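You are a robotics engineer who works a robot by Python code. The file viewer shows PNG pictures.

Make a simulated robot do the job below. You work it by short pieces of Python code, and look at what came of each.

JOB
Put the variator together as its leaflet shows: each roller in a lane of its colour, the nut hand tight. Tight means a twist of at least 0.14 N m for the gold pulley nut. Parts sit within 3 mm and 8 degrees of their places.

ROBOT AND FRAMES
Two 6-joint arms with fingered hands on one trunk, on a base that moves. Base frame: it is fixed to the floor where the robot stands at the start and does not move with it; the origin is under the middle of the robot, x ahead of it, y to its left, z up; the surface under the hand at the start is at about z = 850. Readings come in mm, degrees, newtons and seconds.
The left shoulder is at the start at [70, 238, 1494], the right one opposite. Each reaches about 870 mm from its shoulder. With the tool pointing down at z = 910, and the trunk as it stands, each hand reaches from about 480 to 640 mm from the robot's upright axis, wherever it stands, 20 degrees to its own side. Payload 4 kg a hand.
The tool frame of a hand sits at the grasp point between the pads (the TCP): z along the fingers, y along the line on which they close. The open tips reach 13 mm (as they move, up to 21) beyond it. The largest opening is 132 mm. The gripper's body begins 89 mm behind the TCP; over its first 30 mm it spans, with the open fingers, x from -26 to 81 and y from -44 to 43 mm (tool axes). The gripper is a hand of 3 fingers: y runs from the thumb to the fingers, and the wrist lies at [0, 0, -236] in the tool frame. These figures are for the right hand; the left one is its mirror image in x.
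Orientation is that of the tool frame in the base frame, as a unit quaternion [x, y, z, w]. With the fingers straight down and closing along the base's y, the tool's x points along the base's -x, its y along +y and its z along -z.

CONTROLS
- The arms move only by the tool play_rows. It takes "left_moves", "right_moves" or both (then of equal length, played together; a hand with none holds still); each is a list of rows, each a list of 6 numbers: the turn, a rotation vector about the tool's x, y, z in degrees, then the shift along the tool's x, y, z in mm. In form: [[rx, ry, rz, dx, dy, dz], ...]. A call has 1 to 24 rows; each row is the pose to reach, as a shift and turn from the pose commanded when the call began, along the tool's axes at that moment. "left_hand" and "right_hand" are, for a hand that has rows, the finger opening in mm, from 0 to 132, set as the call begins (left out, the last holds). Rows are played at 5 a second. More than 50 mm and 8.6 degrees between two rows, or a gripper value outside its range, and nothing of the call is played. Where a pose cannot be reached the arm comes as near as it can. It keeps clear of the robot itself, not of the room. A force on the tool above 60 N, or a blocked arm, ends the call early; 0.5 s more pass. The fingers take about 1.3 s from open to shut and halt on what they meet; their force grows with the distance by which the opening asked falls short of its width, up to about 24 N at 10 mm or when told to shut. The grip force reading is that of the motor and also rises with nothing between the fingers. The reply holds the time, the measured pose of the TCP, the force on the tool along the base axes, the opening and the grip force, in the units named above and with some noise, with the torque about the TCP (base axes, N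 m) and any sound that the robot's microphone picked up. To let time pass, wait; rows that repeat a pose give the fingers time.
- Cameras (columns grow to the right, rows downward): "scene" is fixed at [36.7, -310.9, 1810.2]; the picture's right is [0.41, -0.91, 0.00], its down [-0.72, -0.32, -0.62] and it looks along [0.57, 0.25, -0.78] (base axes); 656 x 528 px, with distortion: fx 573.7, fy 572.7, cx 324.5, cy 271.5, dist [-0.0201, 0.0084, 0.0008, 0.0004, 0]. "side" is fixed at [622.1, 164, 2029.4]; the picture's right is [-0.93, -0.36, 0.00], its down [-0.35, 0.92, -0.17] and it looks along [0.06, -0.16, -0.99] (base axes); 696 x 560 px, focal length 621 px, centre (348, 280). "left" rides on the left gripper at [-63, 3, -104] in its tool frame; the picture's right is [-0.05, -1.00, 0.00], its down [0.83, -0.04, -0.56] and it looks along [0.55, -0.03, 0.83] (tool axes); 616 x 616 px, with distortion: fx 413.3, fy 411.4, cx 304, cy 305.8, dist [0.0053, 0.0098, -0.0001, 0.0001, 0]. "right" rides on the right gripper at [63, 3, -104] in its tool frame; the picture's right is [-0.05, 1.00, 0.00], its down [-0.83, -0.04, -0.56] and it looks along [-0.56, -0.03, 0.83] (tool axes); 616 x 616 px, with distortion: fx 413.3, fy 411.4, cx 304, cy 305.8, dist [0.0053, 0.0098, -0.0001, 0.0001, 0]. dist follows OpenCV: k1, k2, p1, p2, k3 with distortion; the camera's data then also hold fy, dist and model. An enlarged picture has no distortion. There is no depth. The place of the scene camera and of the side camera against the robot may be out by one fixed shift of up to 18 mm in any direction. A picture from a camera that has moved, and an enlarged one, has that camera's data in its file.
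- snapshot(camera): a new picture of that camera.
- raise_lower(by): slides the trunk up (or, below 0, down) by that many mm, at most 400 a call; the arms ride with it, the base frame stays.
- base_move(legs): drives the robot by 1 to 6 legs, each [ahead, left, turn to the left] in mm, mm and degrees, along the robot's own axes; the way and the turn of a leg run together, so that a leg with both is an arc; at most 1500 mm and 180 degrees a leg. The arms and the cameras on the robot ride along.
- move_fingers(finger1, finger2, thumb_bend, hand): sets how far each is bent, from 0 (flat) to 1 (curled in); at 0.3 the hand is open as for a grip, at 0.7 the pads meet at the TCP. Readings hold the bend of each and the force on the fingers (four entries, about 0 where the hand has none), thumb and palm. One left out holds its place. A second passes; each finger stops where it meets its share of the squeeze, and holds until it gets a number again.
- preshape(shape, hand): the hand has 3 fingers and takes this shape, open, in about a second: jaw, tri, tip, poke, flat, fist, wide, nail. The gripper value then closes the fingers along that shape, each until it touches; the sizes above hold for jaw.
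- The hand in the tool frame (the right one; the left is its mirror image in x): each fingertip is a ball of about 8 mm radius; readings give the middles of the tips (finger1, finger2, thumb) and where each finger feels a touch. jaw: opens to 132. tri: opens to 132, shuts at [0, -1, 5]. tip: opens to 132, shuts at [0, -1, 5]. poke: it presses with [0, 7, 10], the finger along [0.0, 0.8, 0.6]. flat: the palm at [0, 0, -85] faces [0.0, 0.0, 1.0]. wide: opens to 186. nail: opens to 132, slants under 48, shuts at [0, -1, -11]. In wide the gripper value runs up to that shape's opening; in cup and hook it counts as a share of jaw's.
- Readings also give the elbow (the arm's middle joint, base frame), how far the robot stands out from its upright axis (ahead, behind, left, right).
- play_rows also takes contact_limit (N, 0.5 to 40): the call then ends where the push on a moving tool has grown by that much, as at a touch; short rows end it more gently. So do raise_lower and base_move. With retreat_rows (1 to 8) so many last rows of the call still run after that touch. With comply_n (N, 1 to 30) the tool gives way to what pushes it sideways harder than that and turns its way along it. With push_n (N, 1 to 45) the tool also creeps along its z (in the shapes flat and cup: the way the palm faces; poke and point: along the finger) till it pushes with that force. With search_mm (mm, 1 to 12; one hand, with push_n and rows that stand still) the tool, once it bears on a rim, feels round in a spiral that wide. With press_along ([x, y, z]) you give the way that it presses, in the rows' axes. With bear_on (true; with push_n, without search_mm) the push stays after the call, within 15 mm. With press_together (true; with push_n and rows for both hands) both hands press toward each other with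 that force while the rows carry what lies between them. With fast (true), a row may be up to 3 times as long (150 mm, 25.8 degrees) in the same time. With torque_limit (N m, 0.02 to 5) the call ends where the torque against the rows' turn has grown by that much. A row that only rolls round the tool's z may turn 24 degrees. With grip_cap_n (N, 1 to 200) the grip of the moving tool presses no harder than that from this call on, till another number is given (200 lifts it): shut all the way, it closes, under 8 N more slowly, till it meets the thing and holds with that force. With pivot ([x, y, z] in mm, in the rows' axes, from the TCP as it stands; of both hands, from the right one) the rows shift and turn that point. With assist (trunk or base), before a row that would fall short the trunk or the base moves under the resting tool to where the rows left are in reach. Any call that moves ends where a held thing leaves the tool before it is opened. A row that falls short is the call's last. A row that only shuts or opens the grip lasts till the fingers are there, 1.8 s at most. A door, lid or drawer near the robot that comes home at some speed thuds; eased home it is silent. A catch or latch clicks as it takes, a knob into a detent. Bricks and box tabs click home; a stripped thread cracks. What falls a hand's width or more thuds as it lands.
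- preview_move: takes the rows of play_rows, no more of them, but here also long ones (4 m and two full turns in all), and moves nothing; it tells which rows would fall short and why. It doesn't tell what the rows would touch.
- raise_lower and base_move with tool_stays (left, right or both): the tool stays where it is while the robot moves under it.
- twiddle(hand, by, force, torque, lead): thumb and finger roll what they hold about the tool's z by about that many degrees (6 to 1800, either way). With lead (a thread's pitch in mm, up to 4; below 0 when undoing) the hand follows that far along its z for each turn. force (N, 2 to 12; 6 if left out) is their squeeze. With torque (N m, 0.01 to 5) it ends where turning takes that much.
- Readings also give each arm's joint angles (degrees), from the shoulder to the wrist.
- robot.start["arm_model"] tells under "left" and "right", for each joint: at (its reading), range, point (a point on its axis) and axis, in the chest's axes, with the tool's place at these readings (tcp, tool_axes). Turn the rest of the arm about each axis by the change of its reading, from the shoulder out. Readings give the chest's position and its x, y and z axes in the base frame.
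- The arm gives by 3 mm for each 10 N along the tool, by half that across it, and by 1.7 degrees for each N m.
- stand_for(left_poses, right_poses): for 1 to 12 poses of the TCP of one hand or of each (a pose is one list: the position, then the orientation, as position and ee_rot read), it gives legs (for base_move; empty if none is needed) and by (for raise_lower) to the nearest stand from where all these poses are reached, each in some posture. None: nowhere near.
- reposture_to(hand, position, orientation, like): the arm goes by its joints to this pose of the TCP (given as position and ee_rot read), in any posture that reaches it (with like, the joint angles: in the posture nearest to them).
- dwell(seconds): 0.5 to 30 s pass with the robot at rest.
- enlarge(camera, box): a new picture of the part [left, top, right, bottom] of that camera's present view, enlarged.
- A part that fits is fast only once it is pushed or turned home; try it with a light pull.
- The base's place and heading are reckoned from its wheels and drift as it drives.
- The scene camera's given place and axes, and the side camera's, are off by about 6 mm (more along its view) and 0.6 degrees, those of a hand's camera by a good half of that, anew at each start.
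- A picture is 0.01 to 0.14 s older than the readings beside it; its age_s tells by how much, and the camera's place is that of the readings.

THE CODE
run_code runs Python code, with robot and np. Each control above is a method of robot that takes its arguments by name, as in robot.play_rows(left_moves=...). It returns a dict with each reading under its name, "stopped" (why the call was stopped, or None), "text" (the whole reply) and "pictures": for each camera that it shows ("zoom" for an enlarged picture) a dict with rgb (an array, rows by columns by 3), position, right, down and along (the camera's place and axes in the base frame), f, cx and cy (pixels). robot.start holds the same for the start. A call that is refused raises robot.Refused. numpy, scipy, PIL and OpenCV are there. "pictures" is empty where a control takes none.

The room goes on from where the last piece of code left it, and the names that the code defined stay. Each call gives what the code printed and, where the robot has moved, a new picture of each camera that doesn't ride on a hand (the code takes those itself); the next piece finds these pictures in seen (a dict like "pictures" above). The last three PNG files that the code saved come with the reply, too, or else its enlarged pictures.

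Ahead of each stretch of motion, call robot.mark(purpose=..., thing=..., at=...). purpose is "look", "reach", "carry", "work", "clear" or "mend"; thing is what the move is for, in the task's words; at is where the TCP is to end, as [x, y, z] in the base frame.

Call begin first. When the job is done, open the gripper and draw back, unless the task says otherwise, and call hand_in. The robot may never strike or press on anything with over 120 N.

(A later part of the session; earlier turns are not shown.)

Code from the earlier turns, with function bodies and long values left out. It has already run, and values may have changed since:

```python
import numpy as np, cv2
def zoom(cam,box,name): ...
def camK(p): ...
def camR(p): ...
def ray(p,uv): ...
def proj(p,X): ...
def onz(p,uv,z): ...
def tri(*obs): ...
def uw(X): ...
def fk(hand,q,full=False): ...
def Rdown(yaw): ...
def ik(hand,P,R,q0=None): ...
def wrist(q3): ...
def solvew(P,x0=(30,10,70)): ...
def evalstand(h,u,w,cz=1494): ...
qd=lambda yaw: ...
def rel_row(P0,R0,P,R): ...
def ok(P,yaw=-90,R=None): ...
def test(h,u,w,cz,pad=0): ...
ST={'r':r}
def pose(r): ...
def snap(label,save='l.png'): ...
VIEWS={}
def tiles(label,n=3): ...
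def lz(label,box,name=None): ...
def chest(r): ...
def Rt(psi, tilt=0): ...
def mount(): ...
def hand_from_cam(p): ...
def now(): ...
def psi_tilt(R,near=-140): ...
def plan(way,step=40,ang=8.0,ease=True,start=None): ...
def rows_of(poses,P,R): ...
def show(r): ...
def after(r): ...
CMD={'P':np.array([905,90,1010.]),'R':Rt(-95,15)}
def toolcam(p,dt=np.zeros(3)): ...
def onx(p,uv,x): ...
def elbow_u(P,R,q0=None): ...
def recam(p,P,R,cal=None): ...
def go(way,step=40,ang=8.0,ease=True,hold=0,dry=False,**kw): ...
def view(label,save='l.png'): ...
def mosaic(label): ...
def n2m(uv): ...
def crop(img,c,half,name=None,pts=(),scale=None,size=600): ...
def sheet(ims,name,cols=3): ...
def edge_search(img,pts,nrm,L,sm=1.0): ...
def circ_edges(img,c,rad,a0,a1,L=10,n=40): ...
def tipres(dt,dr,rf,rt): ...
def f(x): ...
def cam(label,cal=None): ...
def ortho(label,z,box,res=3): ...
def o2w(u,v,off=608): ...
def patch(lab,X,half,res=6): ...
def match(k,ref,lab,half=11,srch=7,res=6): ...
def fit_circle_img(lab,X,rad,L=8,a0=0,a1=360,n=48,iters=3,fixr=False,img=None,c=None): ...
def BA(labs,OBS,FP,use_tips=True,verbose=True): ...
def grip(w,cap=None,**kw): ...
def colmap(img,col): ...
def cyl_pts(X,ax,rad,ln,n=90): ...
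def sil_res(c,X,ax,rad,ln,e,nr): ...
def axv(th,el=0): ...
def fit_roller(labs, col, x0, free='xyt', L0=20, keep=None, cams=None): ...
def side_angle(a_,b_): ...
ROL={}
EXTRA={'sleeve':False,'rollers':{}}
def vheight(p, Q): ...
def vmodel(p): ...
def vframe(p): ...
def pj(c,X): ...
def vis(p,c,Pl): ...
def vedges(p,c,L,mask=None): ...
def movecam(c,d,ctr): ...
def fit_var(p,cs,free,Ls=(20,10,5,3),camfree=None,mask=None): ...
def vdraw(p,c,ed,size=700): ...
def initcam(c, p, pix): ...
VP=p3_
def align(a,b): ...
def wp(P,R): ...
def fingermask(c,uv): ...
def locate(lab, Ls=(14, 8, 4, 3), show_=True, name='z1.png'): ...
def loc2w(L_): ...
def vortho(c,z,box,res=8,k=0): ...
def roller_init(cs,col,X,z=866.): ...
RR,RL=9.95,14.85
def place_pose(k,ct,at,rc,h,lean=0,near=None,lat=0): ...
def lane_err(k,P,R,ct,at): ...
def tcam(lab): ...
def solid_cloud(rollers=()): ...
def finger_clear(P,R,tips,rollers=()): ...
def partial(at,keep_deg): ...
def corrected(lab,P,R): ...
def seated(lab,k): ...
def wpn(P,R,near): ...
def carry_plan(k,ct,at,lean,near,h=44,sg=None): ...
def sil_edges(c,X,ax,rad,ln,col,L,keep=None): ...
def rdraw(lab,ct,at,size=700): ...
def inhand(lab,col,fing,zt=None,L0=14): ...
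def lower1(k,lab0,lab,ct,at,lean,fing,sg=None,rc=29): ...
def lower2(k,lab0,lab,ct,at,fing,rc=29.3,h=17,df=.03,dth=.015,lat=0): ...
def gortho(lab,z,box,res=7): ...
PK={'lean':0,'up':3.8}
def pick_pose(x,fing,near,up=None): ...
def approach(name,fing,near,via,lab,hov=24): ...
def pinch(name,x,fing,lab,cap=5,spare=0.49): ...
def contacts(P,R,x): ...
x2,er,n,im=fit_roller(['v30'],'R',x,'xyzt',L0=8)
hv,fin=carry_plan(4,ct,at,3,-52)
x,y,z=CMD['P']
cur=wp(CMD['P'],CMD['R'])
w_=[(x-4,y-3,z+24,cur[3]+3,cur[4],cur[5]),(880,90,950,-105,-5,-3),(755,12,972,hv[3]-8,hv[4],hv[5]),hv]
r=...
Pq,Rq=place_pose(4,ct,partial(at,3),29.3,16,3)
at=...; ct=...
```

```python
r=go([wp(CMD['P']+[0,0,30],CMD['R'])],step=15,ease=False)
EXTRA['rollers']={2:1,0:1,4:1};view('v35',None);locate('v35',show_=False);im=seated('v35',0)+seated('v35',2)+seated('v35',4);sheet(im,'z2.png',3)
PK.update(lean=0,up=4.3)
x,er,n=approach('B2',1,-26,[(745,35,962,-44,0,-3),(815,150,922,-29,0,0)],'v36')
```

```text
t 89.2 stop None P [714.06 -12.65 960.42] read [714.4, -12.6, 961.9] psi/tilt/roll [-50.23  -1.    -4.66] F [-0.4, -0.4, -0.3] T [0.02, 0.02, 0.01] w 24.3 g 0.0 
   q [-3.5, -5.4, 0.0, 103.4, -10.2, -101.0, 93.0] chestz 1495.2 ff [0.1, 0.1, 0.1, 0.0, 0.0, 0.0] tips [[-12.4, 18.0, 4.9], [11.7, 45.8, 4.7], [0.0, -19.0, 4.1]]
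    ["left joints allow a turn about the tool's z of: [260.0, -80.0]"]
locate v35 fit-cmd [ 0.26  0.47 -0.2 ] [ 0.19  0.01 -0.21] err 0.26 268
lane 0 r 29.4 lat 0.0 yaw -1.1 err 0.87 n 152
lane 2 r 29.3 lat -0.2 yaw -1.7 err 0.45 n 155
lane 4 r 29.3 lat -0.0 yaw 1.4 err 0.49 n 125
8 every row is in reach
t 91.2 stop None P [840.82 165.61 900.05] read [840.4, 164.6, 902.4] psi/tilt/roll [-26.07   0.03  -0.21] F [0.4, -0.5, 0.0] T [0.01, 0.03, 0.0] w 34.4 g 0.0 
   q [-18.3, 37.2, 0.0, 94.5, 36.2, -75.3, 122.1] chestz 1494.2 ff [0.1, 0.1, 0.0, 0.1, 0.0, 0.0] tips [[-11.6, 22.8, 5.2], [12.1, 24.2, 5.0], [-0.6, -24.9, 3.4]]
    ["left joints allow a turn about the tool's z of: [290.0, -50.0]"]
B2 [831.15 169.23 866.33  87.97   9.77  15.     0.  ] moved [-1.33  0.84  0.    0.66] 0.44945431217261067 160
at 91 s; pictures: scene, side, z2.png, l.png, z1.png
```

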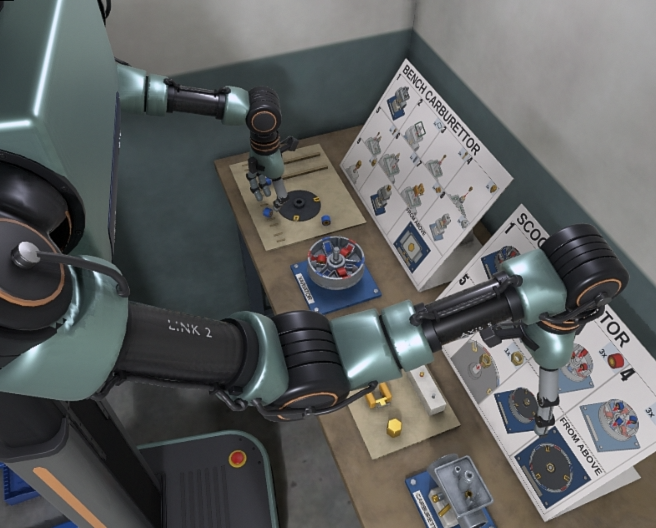

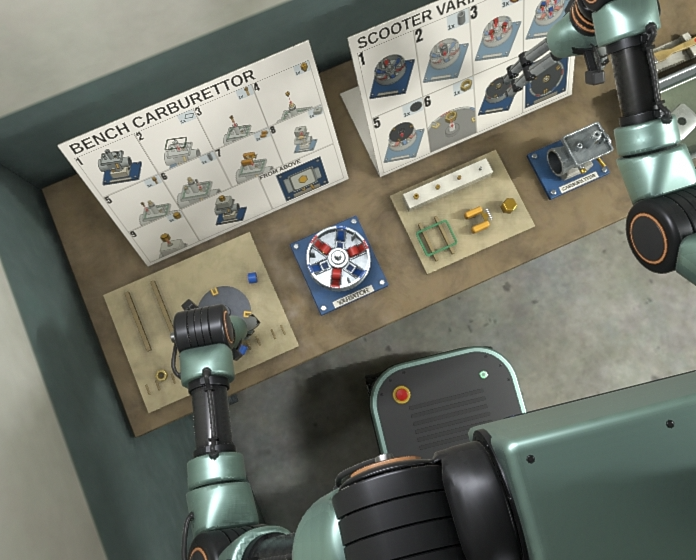

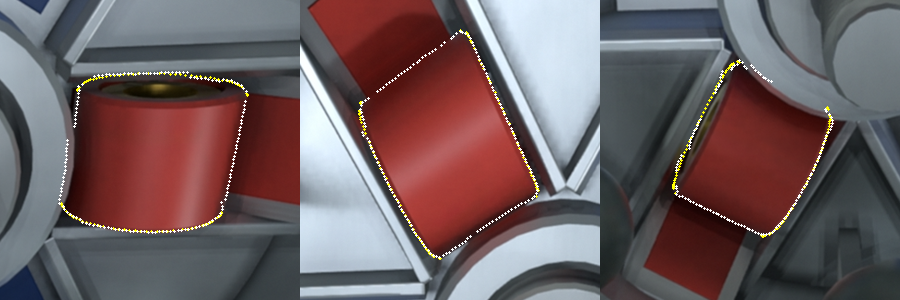

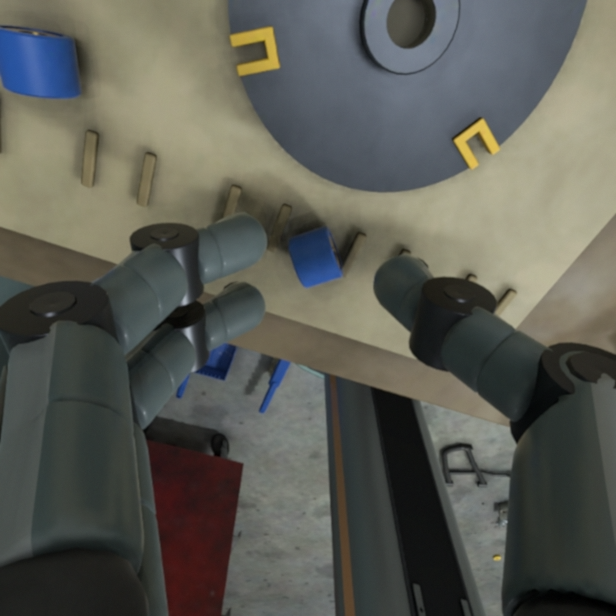

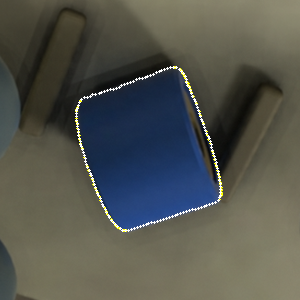

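```python
SEAT={2:(29.3,-.2),0:(29.4,0),4:(29.3,0)}
x,er,n,im=fit_roller(['v36'],'B',[*x[:4],RR,RL,0],'xyzt',L0=8);print(x,er,n)
x[2]=np.clip(x[2],864.5,867);x,er,n,im=fit_roller(['v36'],'B',x,'xyt',L0=8)
g=pinch('B2',x,1,'v37',spare=0.48)
```

```text
[831.01 169.28 866.03  88.09   9.95  14.85   0.  ] 0.37172134665029904 160
t 92.4 stop None P [838.93 166.31 876.1 ] read [837.5, 166.2, 876.5] psi/tilt/roll [-25.51  -0.1   -0.19] F [0.2, 0.1, 0.8] T [-0.03, -0.04, -0.01] w 34.4 g 0.1 
   q [-16.9, 33.8, 0.0, 89.7, 33.7, -72.9, 119.6] chestz 1494.2 ff [0.0, 0.0, 0.0, 0.0, 0.1, 0.1] tips [[-11.6, 22.8, 5.2], [12.1, 24.2, 5.0], [-0.6, -24.9, 3.4]]
    ["left joints allow a turn about the tool's z of: [290.0, -50.0]"]
in tool [ 5.39 -0.31 10.  ] 0.536456983064857 160
t 94.7 stop None P [838.77 166.47 876.09] read [837.4, 166.3, 876.3] psi/tilt/roll [-25.52  -0.09  -0.22] F [0.1, 0.1, 0.8] T [-0.02, -0.02, 0.0] w 42.7 g 2.0 
   q [-16.9, 33.8, 0.0, 89.7, 33.7, -72.9, 119.6] chestz 1494.2 ff [0.0, 2.0, 0.0, 0.0, 2.1, 0.0] tips [[-12.4, 44.4, 4.8], [12.1, 13.8, 6.2], [-1.0, -12.4, 4.6]]
[0.48, 0.66, 0.69]
in hand [6.   0.92 9.88] skew 25.6 el -1.5 err 0.44 136 mid [5.55 0.7  5.4 ]
at 95 s; pictures: scene, side, l.png, z1.png
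```

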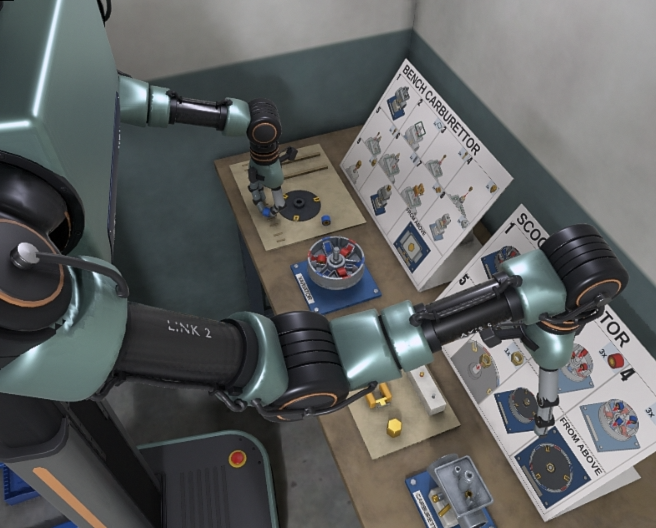

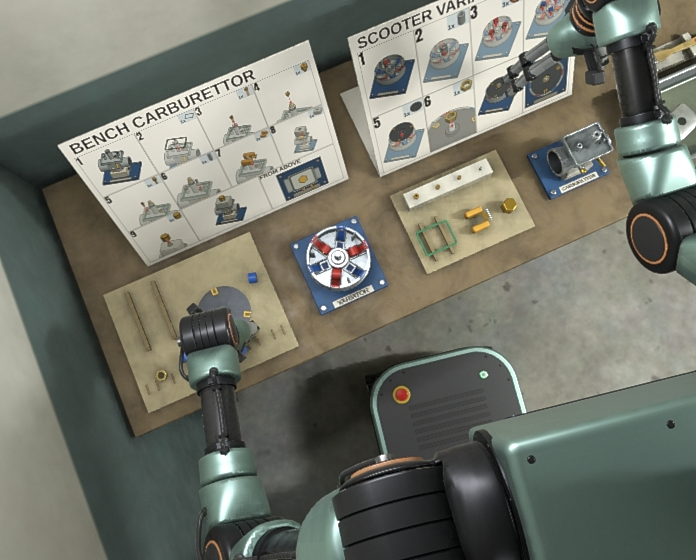

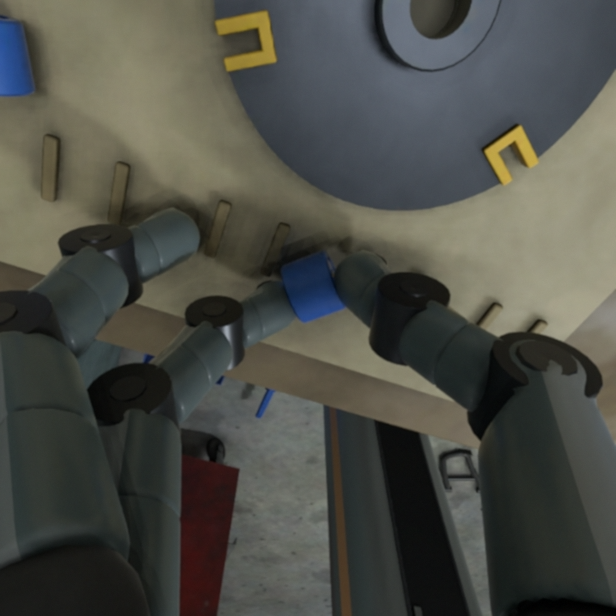

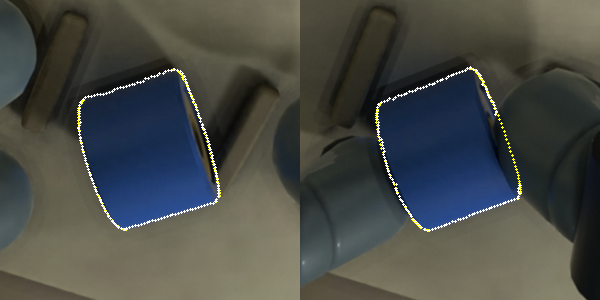

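```python
ct,at=g
tp=np.array(ST['r']['left_fingertips'])
for rc in(29,29.5,30):
    for lean in(0,5):
        Pq,Rq=place_pose(3,ct,partial(at,3),rc,17.2,lean)
        print(rc,lean,[{str(k):v for k,v in d.items()} for d in finger_clear(Pq,Rq,tp,SEAT)],'open',[{str(k):v for k,v in d.items()} for d in finger_clear(Pq,Rq,tp+[[0,0,0],[0,5,0],[0,-2,0]],SEAT)[1:]])
hv,fin=carry_plan(3,ct,at,4,20)
x,y,z=CMD['P'];cur=wp(CMD['P'],CMD['R'])
w_=[(x-2,y-3,z+26,cur[3]+3,0,0),(795,70,955,0,2,0),(hv[0]+10,hv[1]+20,hv[2]+6,hv[3]-3,hv[4],hv[5]),hv]
if go(w_+[fin],dry=True):
    robot.mark(purpose='carry',thing='blue roller',at=[float(v) for v in fin[:3]])
    r=go(w_,step=32);view('v38')
    P,R=locate('v38');ct,at,im=inhand('v38','B',1,zt=9.9);rdraw('v38',ct,at).save('z2.png');lane_err(3,P,R,ct,at)
```

```text
29 0 [{}, {'wall': 2.5, 'roller4': 2.8}, {'wall': 3.5, 'rib': 0.1, 'roller2': 2.3}] open [{'wall': 4.1, 'roller4': 2.4, 'rim': 4.7}, {'wall': 4.1, 'rib': 0.1, 'roller2': 0.8}]
29 5 [{}, {'wall': 2.5, 'roller4': 2.5}, {'wall': 3.6, 'rib': 0.8, 'roller2': 1.8}] open [{'wall': 4.1, 'roller4': 2.2}, {'wall': 3.9, 'rib': 0.7, 'roller2': 0.3}]
29.5 0 [{}, {'wall': 2.5, 'roller4': 3.2}, {'wall': 3.5, 'rib': -0.3, 'roller2': 2.7}] open [{'wall': 4.4, 'roller4': 2.9, 'rim': 4.4}, {'wall': 4.3, 'rib': -0.3, 'roller2': 1.2}]
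29.5 5 [{}, {'wall': 2.5, 'roller4': 3.0}, {'wall': 3.6, 'rib': 0.4, 'roller2': 2.2}] open [{'wall': 4.3, 'roller4': 2.6}, {'wall': 4.1, 'rib': 0.2, 'roller2': 0.7}]
30 0 [{}, {'wall': 2.5, 'roller4': 3.7}, {'wall': 3.5, 'rib': -0.8, 'roller2': 3.1}] open [{'wall': 4.6, 'roller4': 3.3, 'rim': 4.0}, {'wall': 4.3, 'rib': -0.8, 'roller2': 1.6}]
30 5 [{}, {'wall': 2.5, 'roller4': 3.4}, {'wall': 3.6, 'rib': -0.0, 'roller2': 2.5}] open [{'wall': 4.6, 'roller4': 3.1}, {'wall': 4.3, 'rib': -0.2, 'roller2': 1.1}]
[748.6  -22.83 959.88  19.49   3.61  -1.73] [{}, {np.str_('wall'): 2.3, np.str_('roller4'): 2.6}, {np.str_('wall'): 3.4, np.str_('rib'): 0.7, np.str_('roller2'): 1.8}]
9 every row is in reach
t 97.0 stop None P [749.35 -24.24 959.28] read [749.3, -25.0, 960.5] psi/tilt/roll [19.31  3.63 -1.63] F [0.1, -0.2, -0.4] T [0.01, 0.01, -0.03] w 43.3 g 1.8 
   q [1.3, -0.2, 0.0, 98.2, -4.3, -100.1, 163.9] chestz 1494.2 ff [0.0, 2.1, 0.1, 0.0, 2.2, 0.0] tips [[-11.7, 45.2, 5.0], [12.1, 13.8, 6.2], [-1.0, -12.4, 4.6]]
    ["left joints allow a turn about the tool's z of: [330.0, 0.0]"]
locate v38 fit-cmd [ 0.45 -0.4   0.19] [ 0.12  0.09 -0.55] err 0.32 243
in hand [5.66 1.27 9.9 ] skew 26.1 el -2.1 err 0.51 126 mid [5.55 0.7  5.4 ]
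roller in lane 3 : r 29.52 lat -0.38 h 44.22 yaw 0.2 el 2.2
tips in lane [[64.0, 31.4, 51.6], [29.0, 13.7, 47.9], [29.1, -15.6, 49.5]]
at 97 s; pictures: scene, side, l.png, z1.png, z2.png
```

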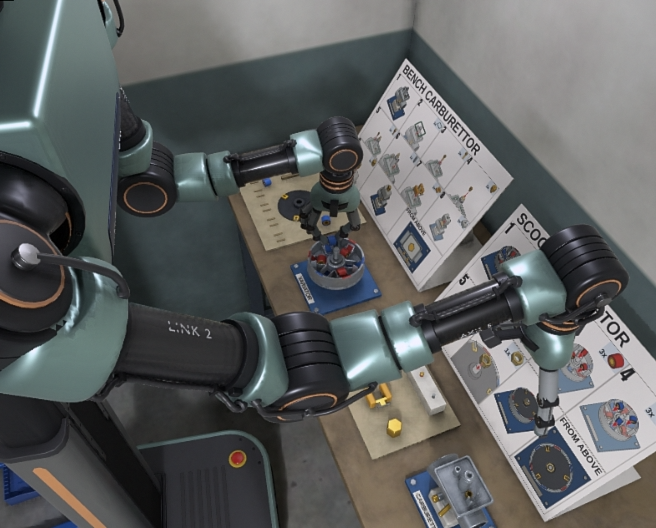

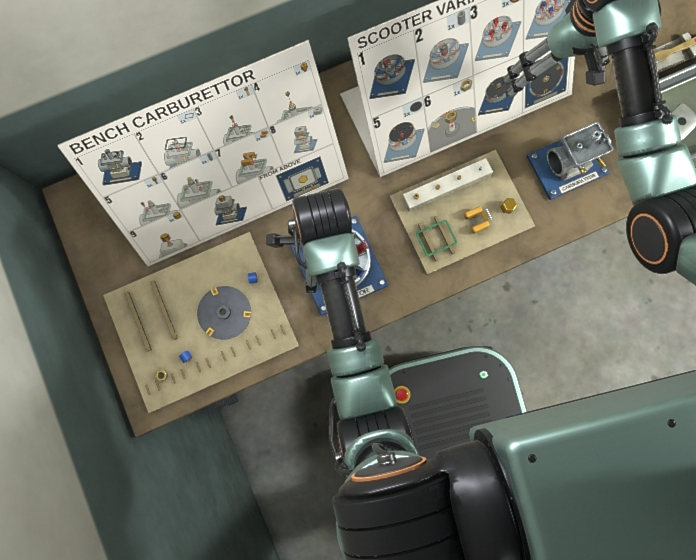

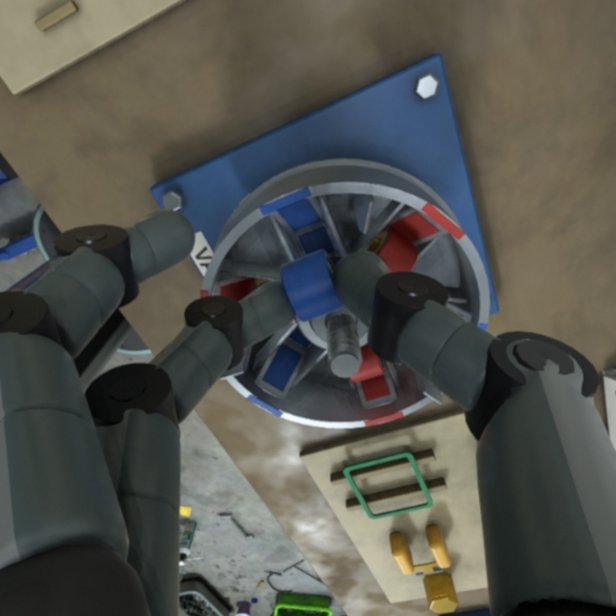

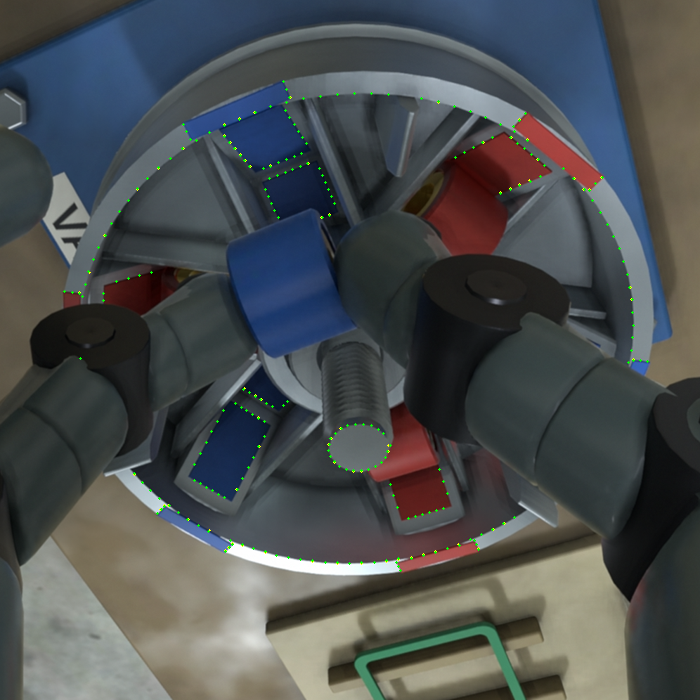

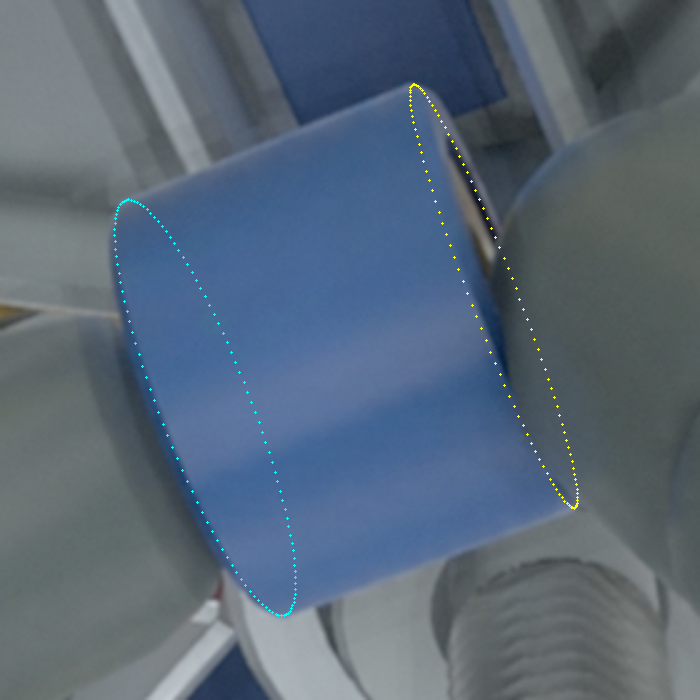

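```python
Pq,Rq=place_pose(3,ct,partial(at,3),29.2,17,6)
if go([wp(Pq,Rq)],dry=True):
    ct,at=lower1(3,'v38','v39',ct,at,6,1,rc=29.0)
    P,R=VIEWS['v39']['fit'];C=P+R@ct-[VP['x'],VP['y'],VP['z']]
    if abs(C@axv(VP['ph']+270))<1.6 and max(ST['r']['left_finger forces'])<3.5: print(lower2(3,'v39','v40',ct,at,1,rc=29.3,h=17,dth=.01))
```

```text
1 every row is in reach
t 98.2 stop None P [747.64 -23.1  938.7 ] read [748.4, -24.2, 939.4] psi/tilt/roll [19.91  5.3  -2.34] F [0.0, -0.4, -0.4] T [-0.01, 0.01, -0.01] w 43.3 g 2.5 
   q [1.2, -1.6, 0.0, 94.5, -7.4, -96.3, 164.4] chestz 1492.7 ff [0.0, 2.1, 0.1, 0.1, 2.1, 0.0] tips [[-11.7, 45.2, 5.0], [12.1, 13.8, 6.2], [-1.0, -12.4, 4.6]]
    ["left joints allow a turn about the tool's z of: [330.0, 0.0]"]
locate v39 fit-cmd [-0.22 -0.32 -0.37] [-0.11  0.2  -0.2 ] err 0.36 218
in hand [5.71 1.28 9.9 ] skew 25.9 el -2.2 err 0.53 121 mid [5.55 0.7  5.4 ]
roller in lane 3 : r 28.47 lat 0.51 h 22.94 yaw 0.6 el 2.1
tips in lane [[62.4, 32.6, 31.3], [27.7, 14.6, 26.6], [28.1, -14.7, 28.2]]
step [ 0.95  0.23 -5.94]
t 98.9 stop None P [749.1  -23.53 933.69] read [749.8, -24.9, 935.1] psi/tilt/roll [19.93  5.31 -2.44] F [-0.3, 0.2, 0.2] T [0.02, 0.0, 0.0] w 43.3 g 1.9 
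   q [1.2, -1.4, 0.0, 93.5, -7.2, -95.4, 164.5] chestz 1492.7 ff [0.1, 2.1, 0.0, 0.0, 2.0, 0.1] tips [[-11.7, 45.2, 5.0], [12.1, 13.8, 6.2], [-1.0, -12.4, 4.6]]
    ["left joints allow a turn about the tool's z of: [330.0, 0.0]"]
locate v40 fit-cmd [-0.06  0.2   0.36] [-0.08  0.2  -0.45] err 0.36 203
roller in lane 3 : r 29.78 lat 0.26 h 17.73 yaw 0.6 el 2.1
tips in lane [[63.8, 32.4, 26.1], [29.0, 14.3, 21.4], [29.4, -15.0, 23.0]]
[0.48, 0.66, 0.69]
t 99.9 stop None P [748.8 -23.5 933.8] read [749.5, -24.9, 935.2] psi/tilt/roll [19.92  5.3  -2.41] F [-0.1, 0.5, 0.6] T [0.01, 0.01, 0.02] w 45.4 g 0.1 
   q [1.1, -1.4, 0.0, 93.5, -7.2, -95.4, 164.5] chestz 1492.7 ff [0.0, 0.0, 0.0, 0.1, 0.1, 0.0] tips [[-11.7, 45.2, 5.0], [12.4, 16.5, 5.8], [0.4, -15.4, 3.6]]
[0.48, 0.64, 0.68]
True
at 100 s; pictures: scene, side, z1.png, l.png
```

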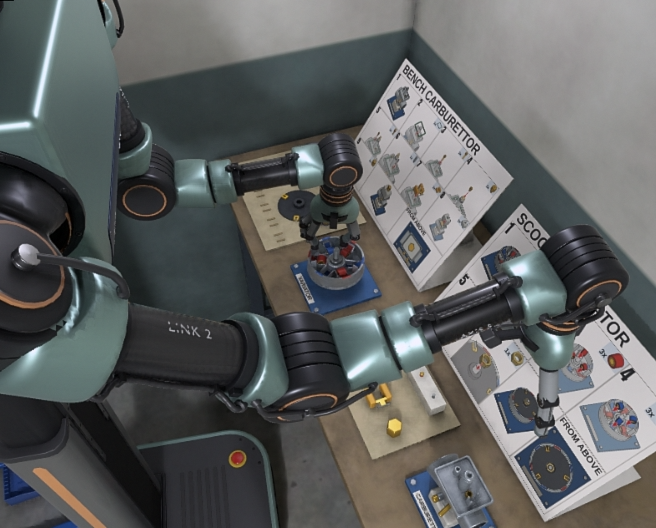

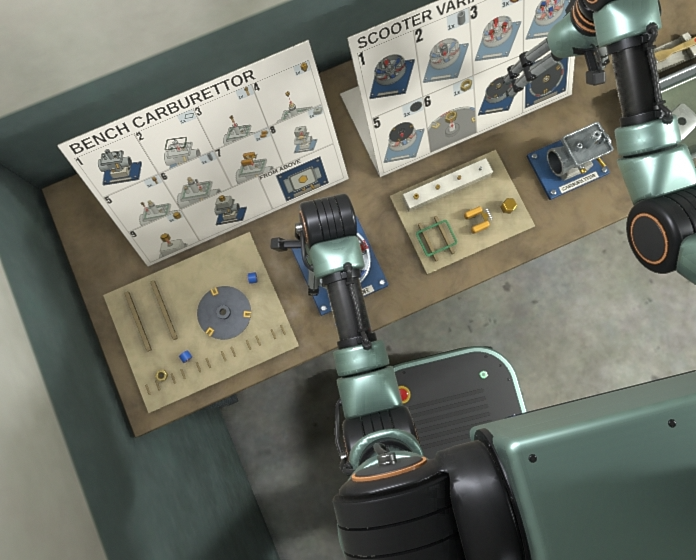

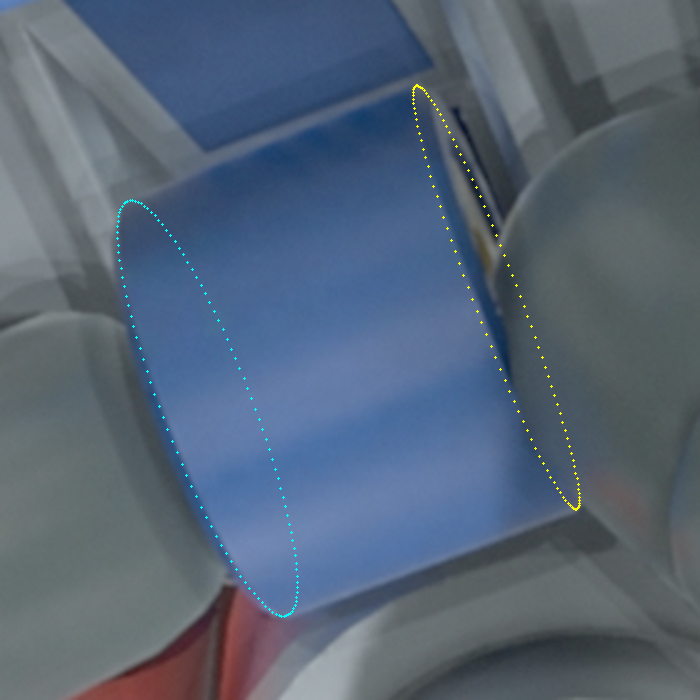

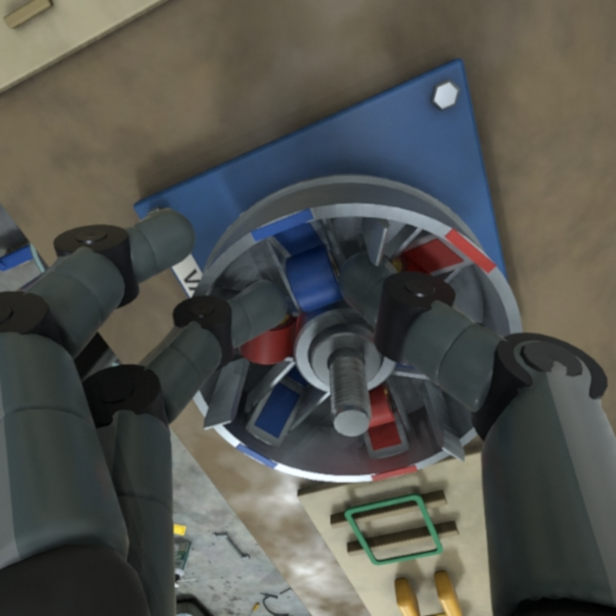

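```python
r=go([wp(CMD['P']-30*CMD['R'][:,2],CMD['R'])],step=15,ease=False)
EXTRA['rollers']={2:1,0:1,4:1,3:1};view('v41',None);locate('v41',show_=False);im=seated('v41',3);sheet(im,'z2.png',1)
ROL['B1']=np.array([864,38.6,866,30,RR,RL,0])
x,er,n=approach('B1',1,-83,[(785,0,962,-5,3,-1),(850,28,925,-68,0,0)],'v42')
```

```text
t 100.6 stop None P [745.7  -25.98 962.53] read [745.0, -27.1, 964.2] psi/tilt/roll [20.47  5.26 -2.25] F [0.2, -0.3, 0.1] T [0.0, -0.03, 0.03] w 43.9 g 0.1 
   q [1.4, -2.1, 0.0, 98.6, -7.9, -100.7, 164.3] chestz 1492.7 ff [0.0, 0.0, 0.0, 0.0, 0.0, 0.1] tips [[-11.7, 45.2, 5.0], [11.8, 19.0, 5.3], [-0.3, -13.1, 3.8]]
    ["left joints allow a turn about the tool's z of: [330.0, 0.0]"]
locate v41 fit-cmd [-0.71  0.04  0.58] [-0.17  0.23 -0.17] err 0.32 231
lane 3 r 28.6 lat 0.0 yaw 0.4 err 0.75 n 136
15 every row is in reach
t 104.2 stop None P [866.8   31.52 900.35] read [867.5, 31.6, 899.0] psi/tilt/roll [-83.55   0.04  -0.14] F [-0.1, 0.9, 0.3] T [-0.01, 0.03, 0.03] w 31.6 g 0.0 
   q [5.9, 20.0, 0.0, 77.6, 19.8, -83.9, 57.5] chestz 1494.3 ff [0.1, 0.0, 0.0, 0.1, 0.1, 0.0] tips [[-12.1, 23.7, 4.2], [12.4, 23.0, 5.7], [0.1, -25.6, 4.1]]
    ["left joints allow a turn about the tool's z of: [230.0, -110.0]"]
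B1 [863.2   38.74 866.    31.18   9.95  14.85   0.  ] moved [-0.8   0.14  0.    1.18] 0.4901297971862063 160
at 104 s; pictures: scene, side, z2.png, l.png, z1.png
```

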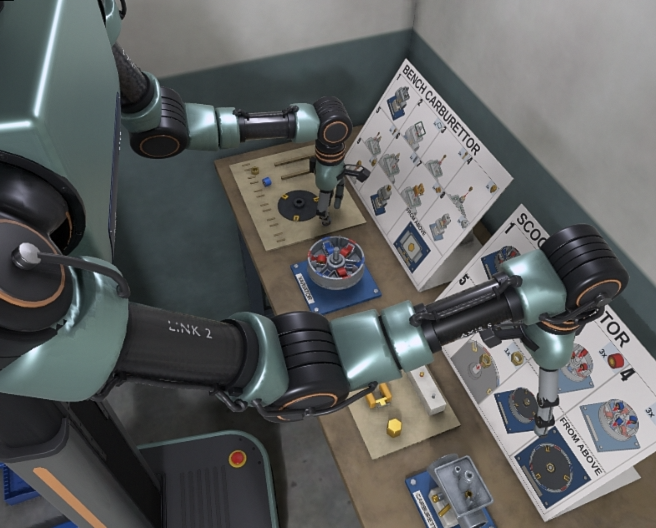

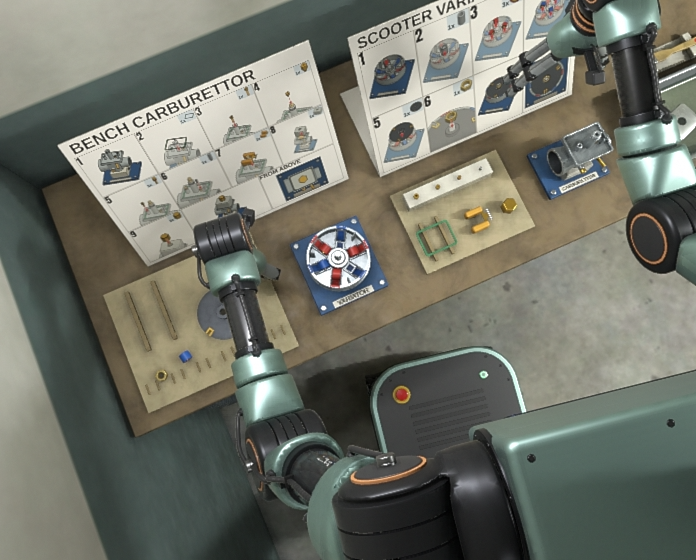

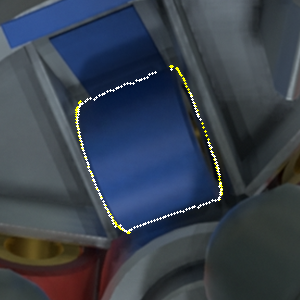

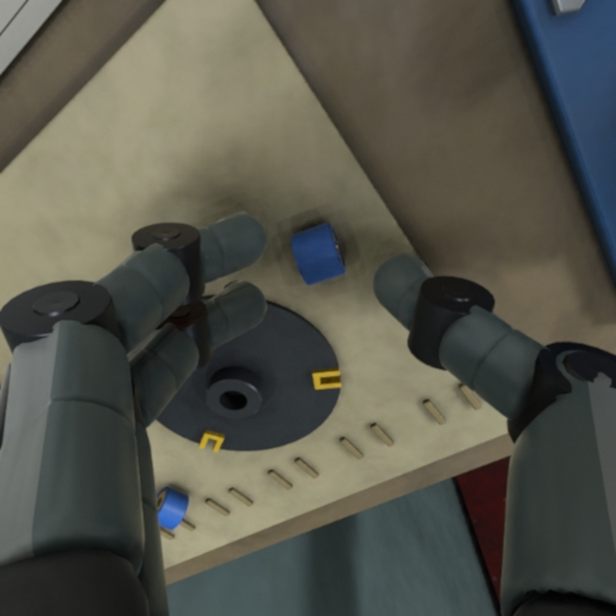

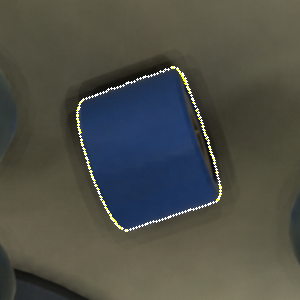

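```python
SEAT[3]=(29,0)
g=pinch('B1',x,1,'v43',spare=0.48)
ff=ST['r']['left_finger forces']
if g is not None and min(ff[1],ff[4])>1.2:
    ct,at=g;zt=ct[2]
    hv,fin=carry_plan(1,ct,at,6,-100)
    x,y,z=CMD['P'];cur=wp(CMD['P'],CMD['R'])
    w_=[(x-2,y-2,z+26,cur[3]-1,0,0),(812,-25,958,-92,3,-1),(hv[0]+22,hv[1]+2,hv[2]+13,hv[3]+2,hv[4],hv[5]),hv]
    if go(w_+[fin],dry=True):
        robot.mark(purpose='carry',thing='blue roller',at=[float(v) for v in fin[:3]])
        r=go(w_,step=32);view('v44')
        P,R=locate('v44');ct,at,im=inhand('v44','B',1,zt=zt);rdraw('v44',ct,at).save('z2.png');lane_err(1,P,R,ct,at)
```

```text
t 105.5 stop None P [864.62  32.61 875.38] read [866.9, 31.3, 876.1] psi/tilt/roll [-82.16  -0.25   0.14] F [-0.2, -0.5, -0.3] T [0.0, 0.0, 0.03] w 31.6 g 0.0 
   q [7.2, 18.6, 0.0, 71.9, 18.7, -80.0, 57.4] chestz 1494.3 ff [0.0, 0.0, 0.0, 0.0, 0.0, 0.1] tips [[-12.1, 23.7, 4.2], [12.4, 23.0, 5.7], [0.1, -25.6, 4.1]]
    ["left joints allow a turn about the tool's z of: [230.0, -110.0]"]
in tool [ 6.61 -0.11 10.  ] 0.4348427536437569 160
t 107.5 stop None P [864.82  32.73 875.59] read [867.0, 31.4, 876.3] psi/tilt/roll [-82.16  -0.26   0.14] F [-0.4, 0.7, -0.5] T [-0.02, 0.0, 0.0] w 39.2 g 1.8 
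   q [7.2, 18.6, 0.0, 71.9, 18.8, -80.1, 57.4] chestz 1494.3 ff [0.0, 1.8, 0.0, 0.0, 1.8, 0.0] tips [[-12.6, 39.5, 6.2], [11.9, 13.6, 6.0], [-0.3, -12.7, 4.1]]
[0.5, 0.66, 0.68]
in hand [6.14 0.25 9.11] skew 24.9 el 1.2 err 0.38 132 mid [5.8  0.45 5.05]
[728.63 -77.05 959.3  -99.74   5.44  -2.52] [{np.str_('rim'): 3.9}, {np.str_('wall'): 1.9, np.str_('roller2'): 2.3}, {np.str_('wall'): 2.9, np.str_('rib'): 1.3, np.str_('roller0'): 1.5}]
8 every row is in reach
t 109.8 stop None P [730.56 -78.34 959.68] read [730.2, -79.4, 960.2] psi/tilt/roll [-99.36   5.55  -2.83] F [0.3, 0.1, -0.4] T [-0.04, -0.04, -0.01] w 41.2 g 2.1 
   q [2.3, -4.4, 0.0, 96.7, -2.6, -92.9, 45.5] chestz 1494.7 ff [0.0, 2.2, 0.0, 0.1, 2.3, 0.1] tips [[-12.3, 43.4, 5.6], [12.0, 15.2, 7.5], [0.6, -12.8, 4.0]]
    ["left joints allow a turn about the tool's z of: [210.0, -120.0]"]
locate v44 fit-cmd [-0.25 -0.69  0.53] [-0.12 -0.34 -0.12] err 0.27 216
in hand [5.96 1.21 9.11] skew 25.3 el 2.4 err 0.4 125 mid [6.3  1.2  5.75]
roller in lane 1 : r 30.19 lat 0.42 h 44.60 yaw 0.2 el -2.2
tips in lane [[63.9, 31.0, 51.9], [30.4, 15.6, 46.3], [28.6, -14.6, 49.5]]
at 110 s; pictures: scene, side, l.png, z1.png, z2.png
```

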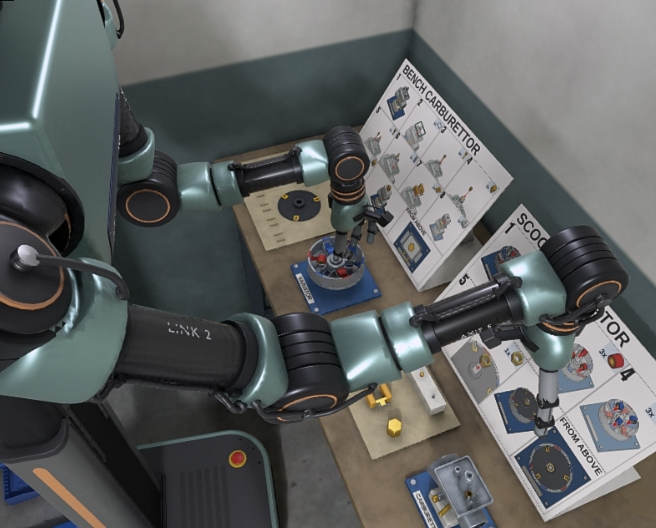

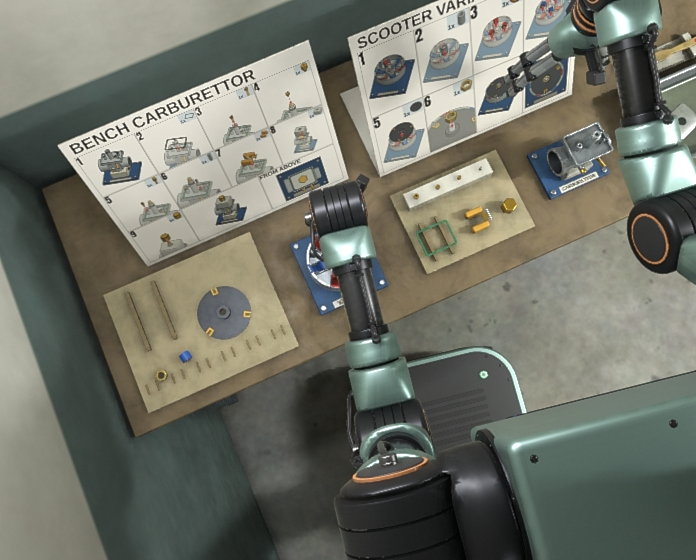

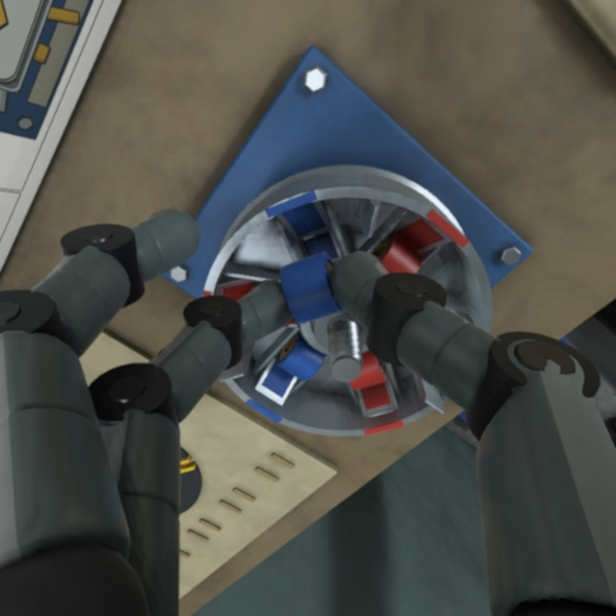

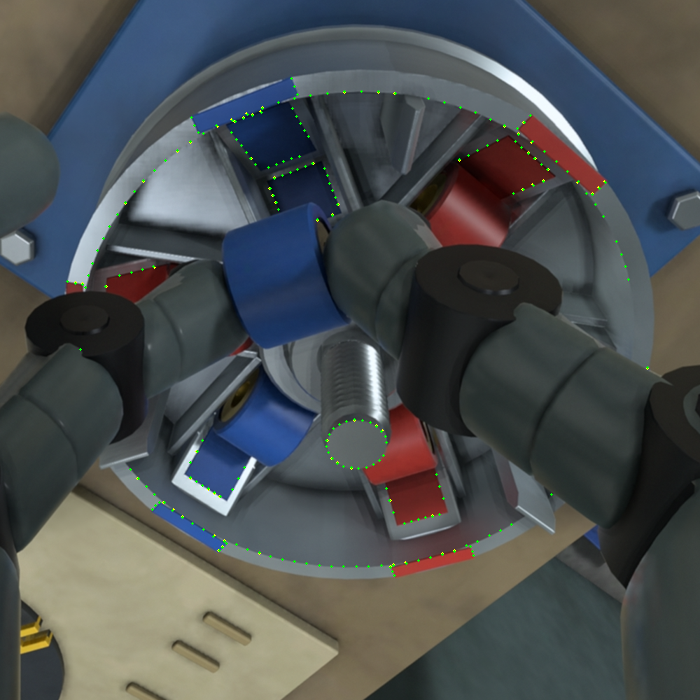

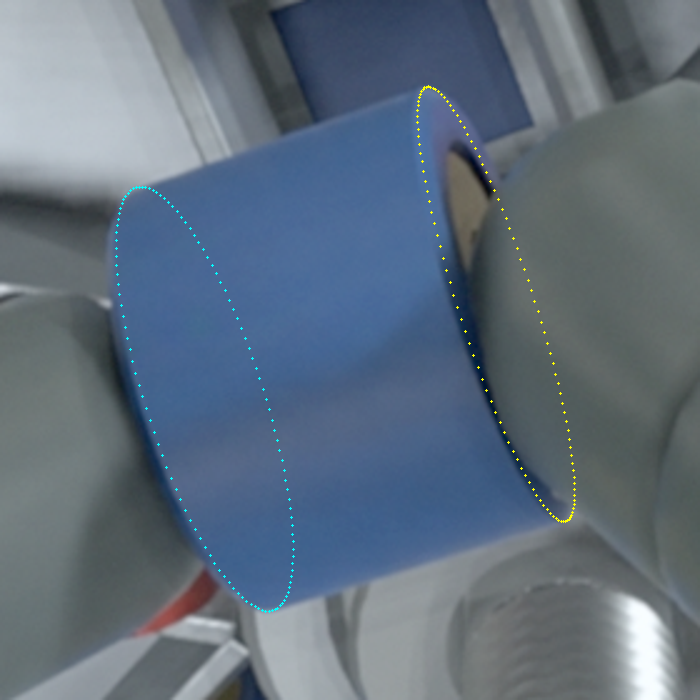

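```python
ct,at=lower1(1,'v44','v45',ct,at,6,1,rc=29.0)
P,R=VIEWS['v45']['fit'];C=P+R@ct-[VP['x'],VP['y'],VP['z']]
if abs(C@axv(VP['ph']+150))<1.6 and max(ST['r']['left_finger forces'])<3.5: print(lower2(1,'v45','v46',ct,at,1,rc=29.3,h=17.2,dth=.01))
```

```text
t 110.8 stop None P [727.96 -76.87 938.11] read [728.5, -78.9, 937.6] psi/tilt/roll [-99.59   5.17  -2.2 ] F [0.2, 0.4, -0.8] T [-0.02, 0.0, 0.0] w 41.2 g 1.7 
   q [2.4, -4.0, 0.0, 92.8, -1.9, -89.8, 45.5] chestz 1494.7 ff [0.0, 2.2, 0.0, 0.0, 2.2, 0.1] tips [[-12.3, 43.4, 5.6], [12.0, 15.2, 7.5], [0.6, -12.8, 4.0]]
    ["left joints allow a turn about the tool's z of: [210.0, -120.0]"]
locate v45 fit-cmd [-0.21 -0.76 -0.26] [ 0.2  -0.05 -0.12] err 0.32 182
in hand [5.91 1.24 9.11] skew 24.9 el 2.6 err 0.52 118 mid [6.3  1.2  5.75]
roller in lane 1 : r 29.07 lat -0.04 h 22.73 yaw -0.4 el -2.7
tips in lane [[62.9, 30.5, 29.5], [29.3, 15.2, 24.3], [27.4, -15.0, 27.8]]
step [ 0.1  -0.22 -5.53]
t 111.7 stop None P [728.12 -77.39 931.14] read [729.8, -78.6, 932.9] psi/tilt/roll [-99.63   5.24  -2.11] F [-0.5, -0.3, -0.1] T [-0.02, 0.03, 0.02] w 41.2 g 1.9 
   q [2.5, -3.8, 0.0, 91.7, -1.7, -88.8, 45.5] chestz 1494.7 ff [0.1, 2.1, 0.0, 0.0, 2.3, 0.1] tips [[-12.3, 43.4, 5.6], [12.0, 15.2, 7.5], [0.6, -12.8, 4.0]]
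    ["left joints allow a turn about the tool's z of: [210.0, -120.0]"]
locate v46 fit-cmd [ 0.4  -0.57  0.22] [ 0.14 -0.11 -0.33] err 0.39 175
roller in lane 1 : r 29.28 lat 0.64 h 17.67 yaw -0.4 el -2.7
tips in lane [[63.1, 31.1, 24.5], [29.5, 15.9, 19.3], [27.6, -14.3, 22.7]]
[0.49, 0.65, 0.68]
t 113.0 stop None P [728.43 -77.51 930.83] read [730.1, -78.8, 932.4] psi/tilt/roll [-99.63   5.25  -2.12] F [0.4, 0.2, 0.2] T [0.0, -0.03, 0.04] w 43.9 g 0.1 
   q [2.5, -3.8, 0.0, 91.6, -1.7, -88.7, 45.6] chestz 1494.7 ff [0.1, 0.1, 0.0, 0.1, 0.1, 0.0] tips [[-12.7, 43.4, 5.8], [11.2, 19.3, 6.9], [0.8, -14.3, 3.9]]
[0.48, 0.62, 0.67]
True
at 113 s; pictures: scene, side, z1.png, l.png
```

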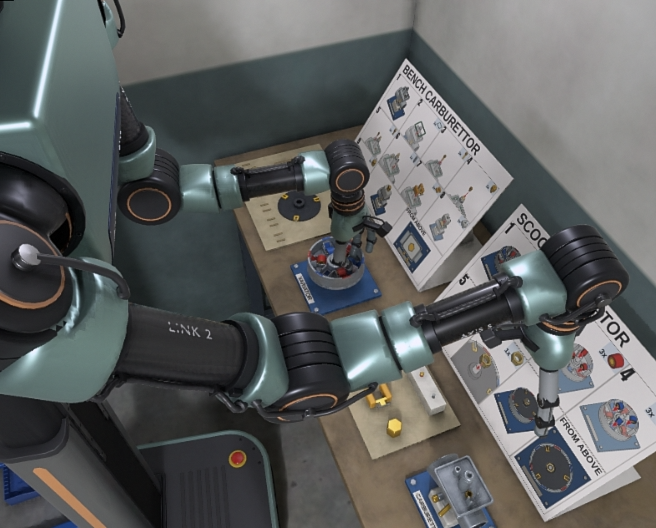

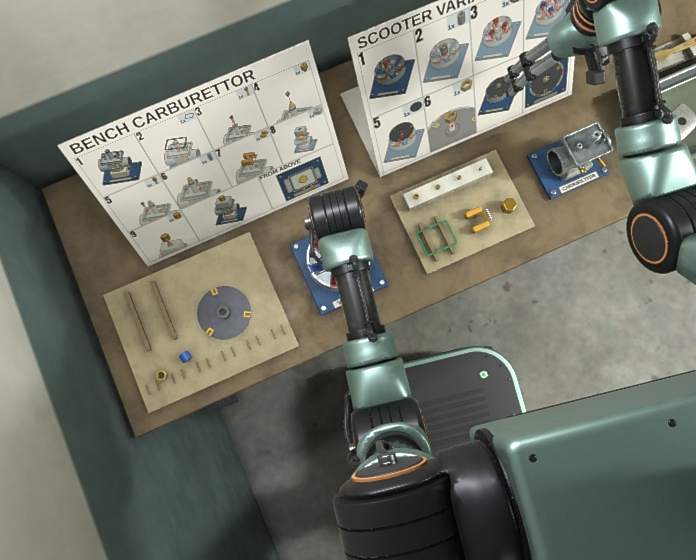

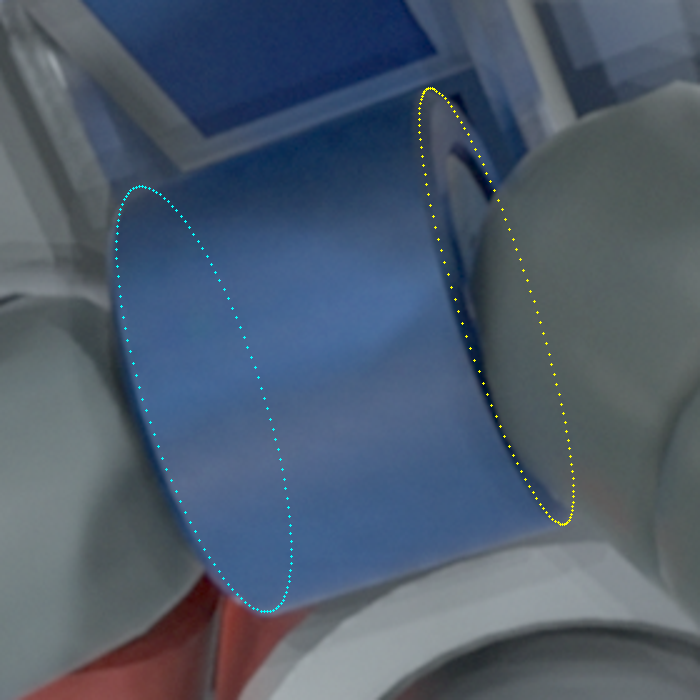

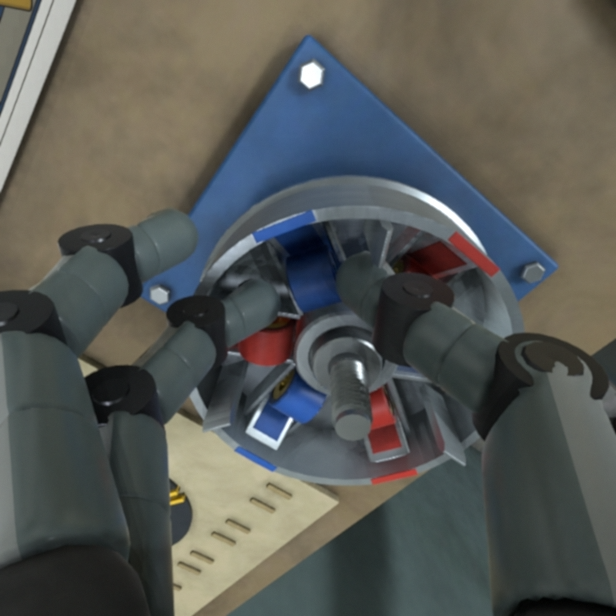

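```python
r=go([wp(CMD['P']-43*CMD['R'][:,2],CMD['R'])],step=16,ease=False)
EXTRA['rollers']={2:1,0:1,4:1,3:1,1:1};view('v47',None);locate('v47',show_=False);im=seated('v47',1);sheet(im,'z2.png',1)
SEAT[1]=(29,0)
ROL['B3']=np.array([922.5,218,866,148,RR,RL,0])
print(elbow_u([905,190,922],Rt(-142))[2],elbow_u([918,215,900],Rt(-145))[2])
x,er,n=approach('B3',1,-145,[(765,-35,976,-107,4,-2),(850,100,945,-128,1,0),(906,196,914,-143,0,0)],'v48')
```

```text
t 114.1 stop None P [726.78 -73.88 975.63] read [726.8, -72.7, 976.2] psi/tilt/roll [-99.02   5.48  -2.26] F [-0.5, 0.5, 0.1] T [0.01, 0.02, -0.01] w 43.8 g 0.2 
   q [1.9, -4.2, 0.0, 100.1, -2.1, -96.5, 45.7] chestz 1494.7 ff [0.0, 0.1, 0.0, 0.0, 0.0, 0.1] tips [[-12.7, 43.4, 5.8], [12.3, 21.6, 5.6], [0.8, -14.3, 3.9]]
    ["left joints allow a turn about the tool's z of: [210.0, -120.0]"]
locate v47 fit-cmd [-0.49 -0.52  0.43] [ 0.02 -0.2  -0.04] err 0.28 217
lane 1 r 29.3 lat 0.1 yaw -1.3 err 0.50 n 107
[ 791.43  210.02 1271.26] [ 790.93  210.35 1270.77]
11 every row is in reach
t 117.2 stop None P [919.02 214.15 898.  ] read [918.3, 213.0, 899.1] psi/tilt/roll [-145.37   -0.19   -0.01] F [-0.1, -0.3, 0.7] T [-0.04, -0.02, -0.02] w 30.8 g 0.1 
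   q [-15.2, 46.0, 0.0, 80.8, 48.1, -68.3, -7.2] chestz 1494.5 ff [0.0, 0.0, 0.0, 0.1, 0.0, 0.0] tips [[-12.0, 23.7, 6.3], [12.2, 23.7, 4.8], [-0.7, -24.8, 3.8]]
    ["left joints allow a turn about the tool's z of: [160.0, -180.0]"]
B3 [921.84 219.68 866.   148.66   9.95  14.85   0.  ] moved [-0.66  1.68  0.    0.66] 0.5177082576586531 160
at 117 s; pictures: scene, side, z2.png, l.png, z1.png
```

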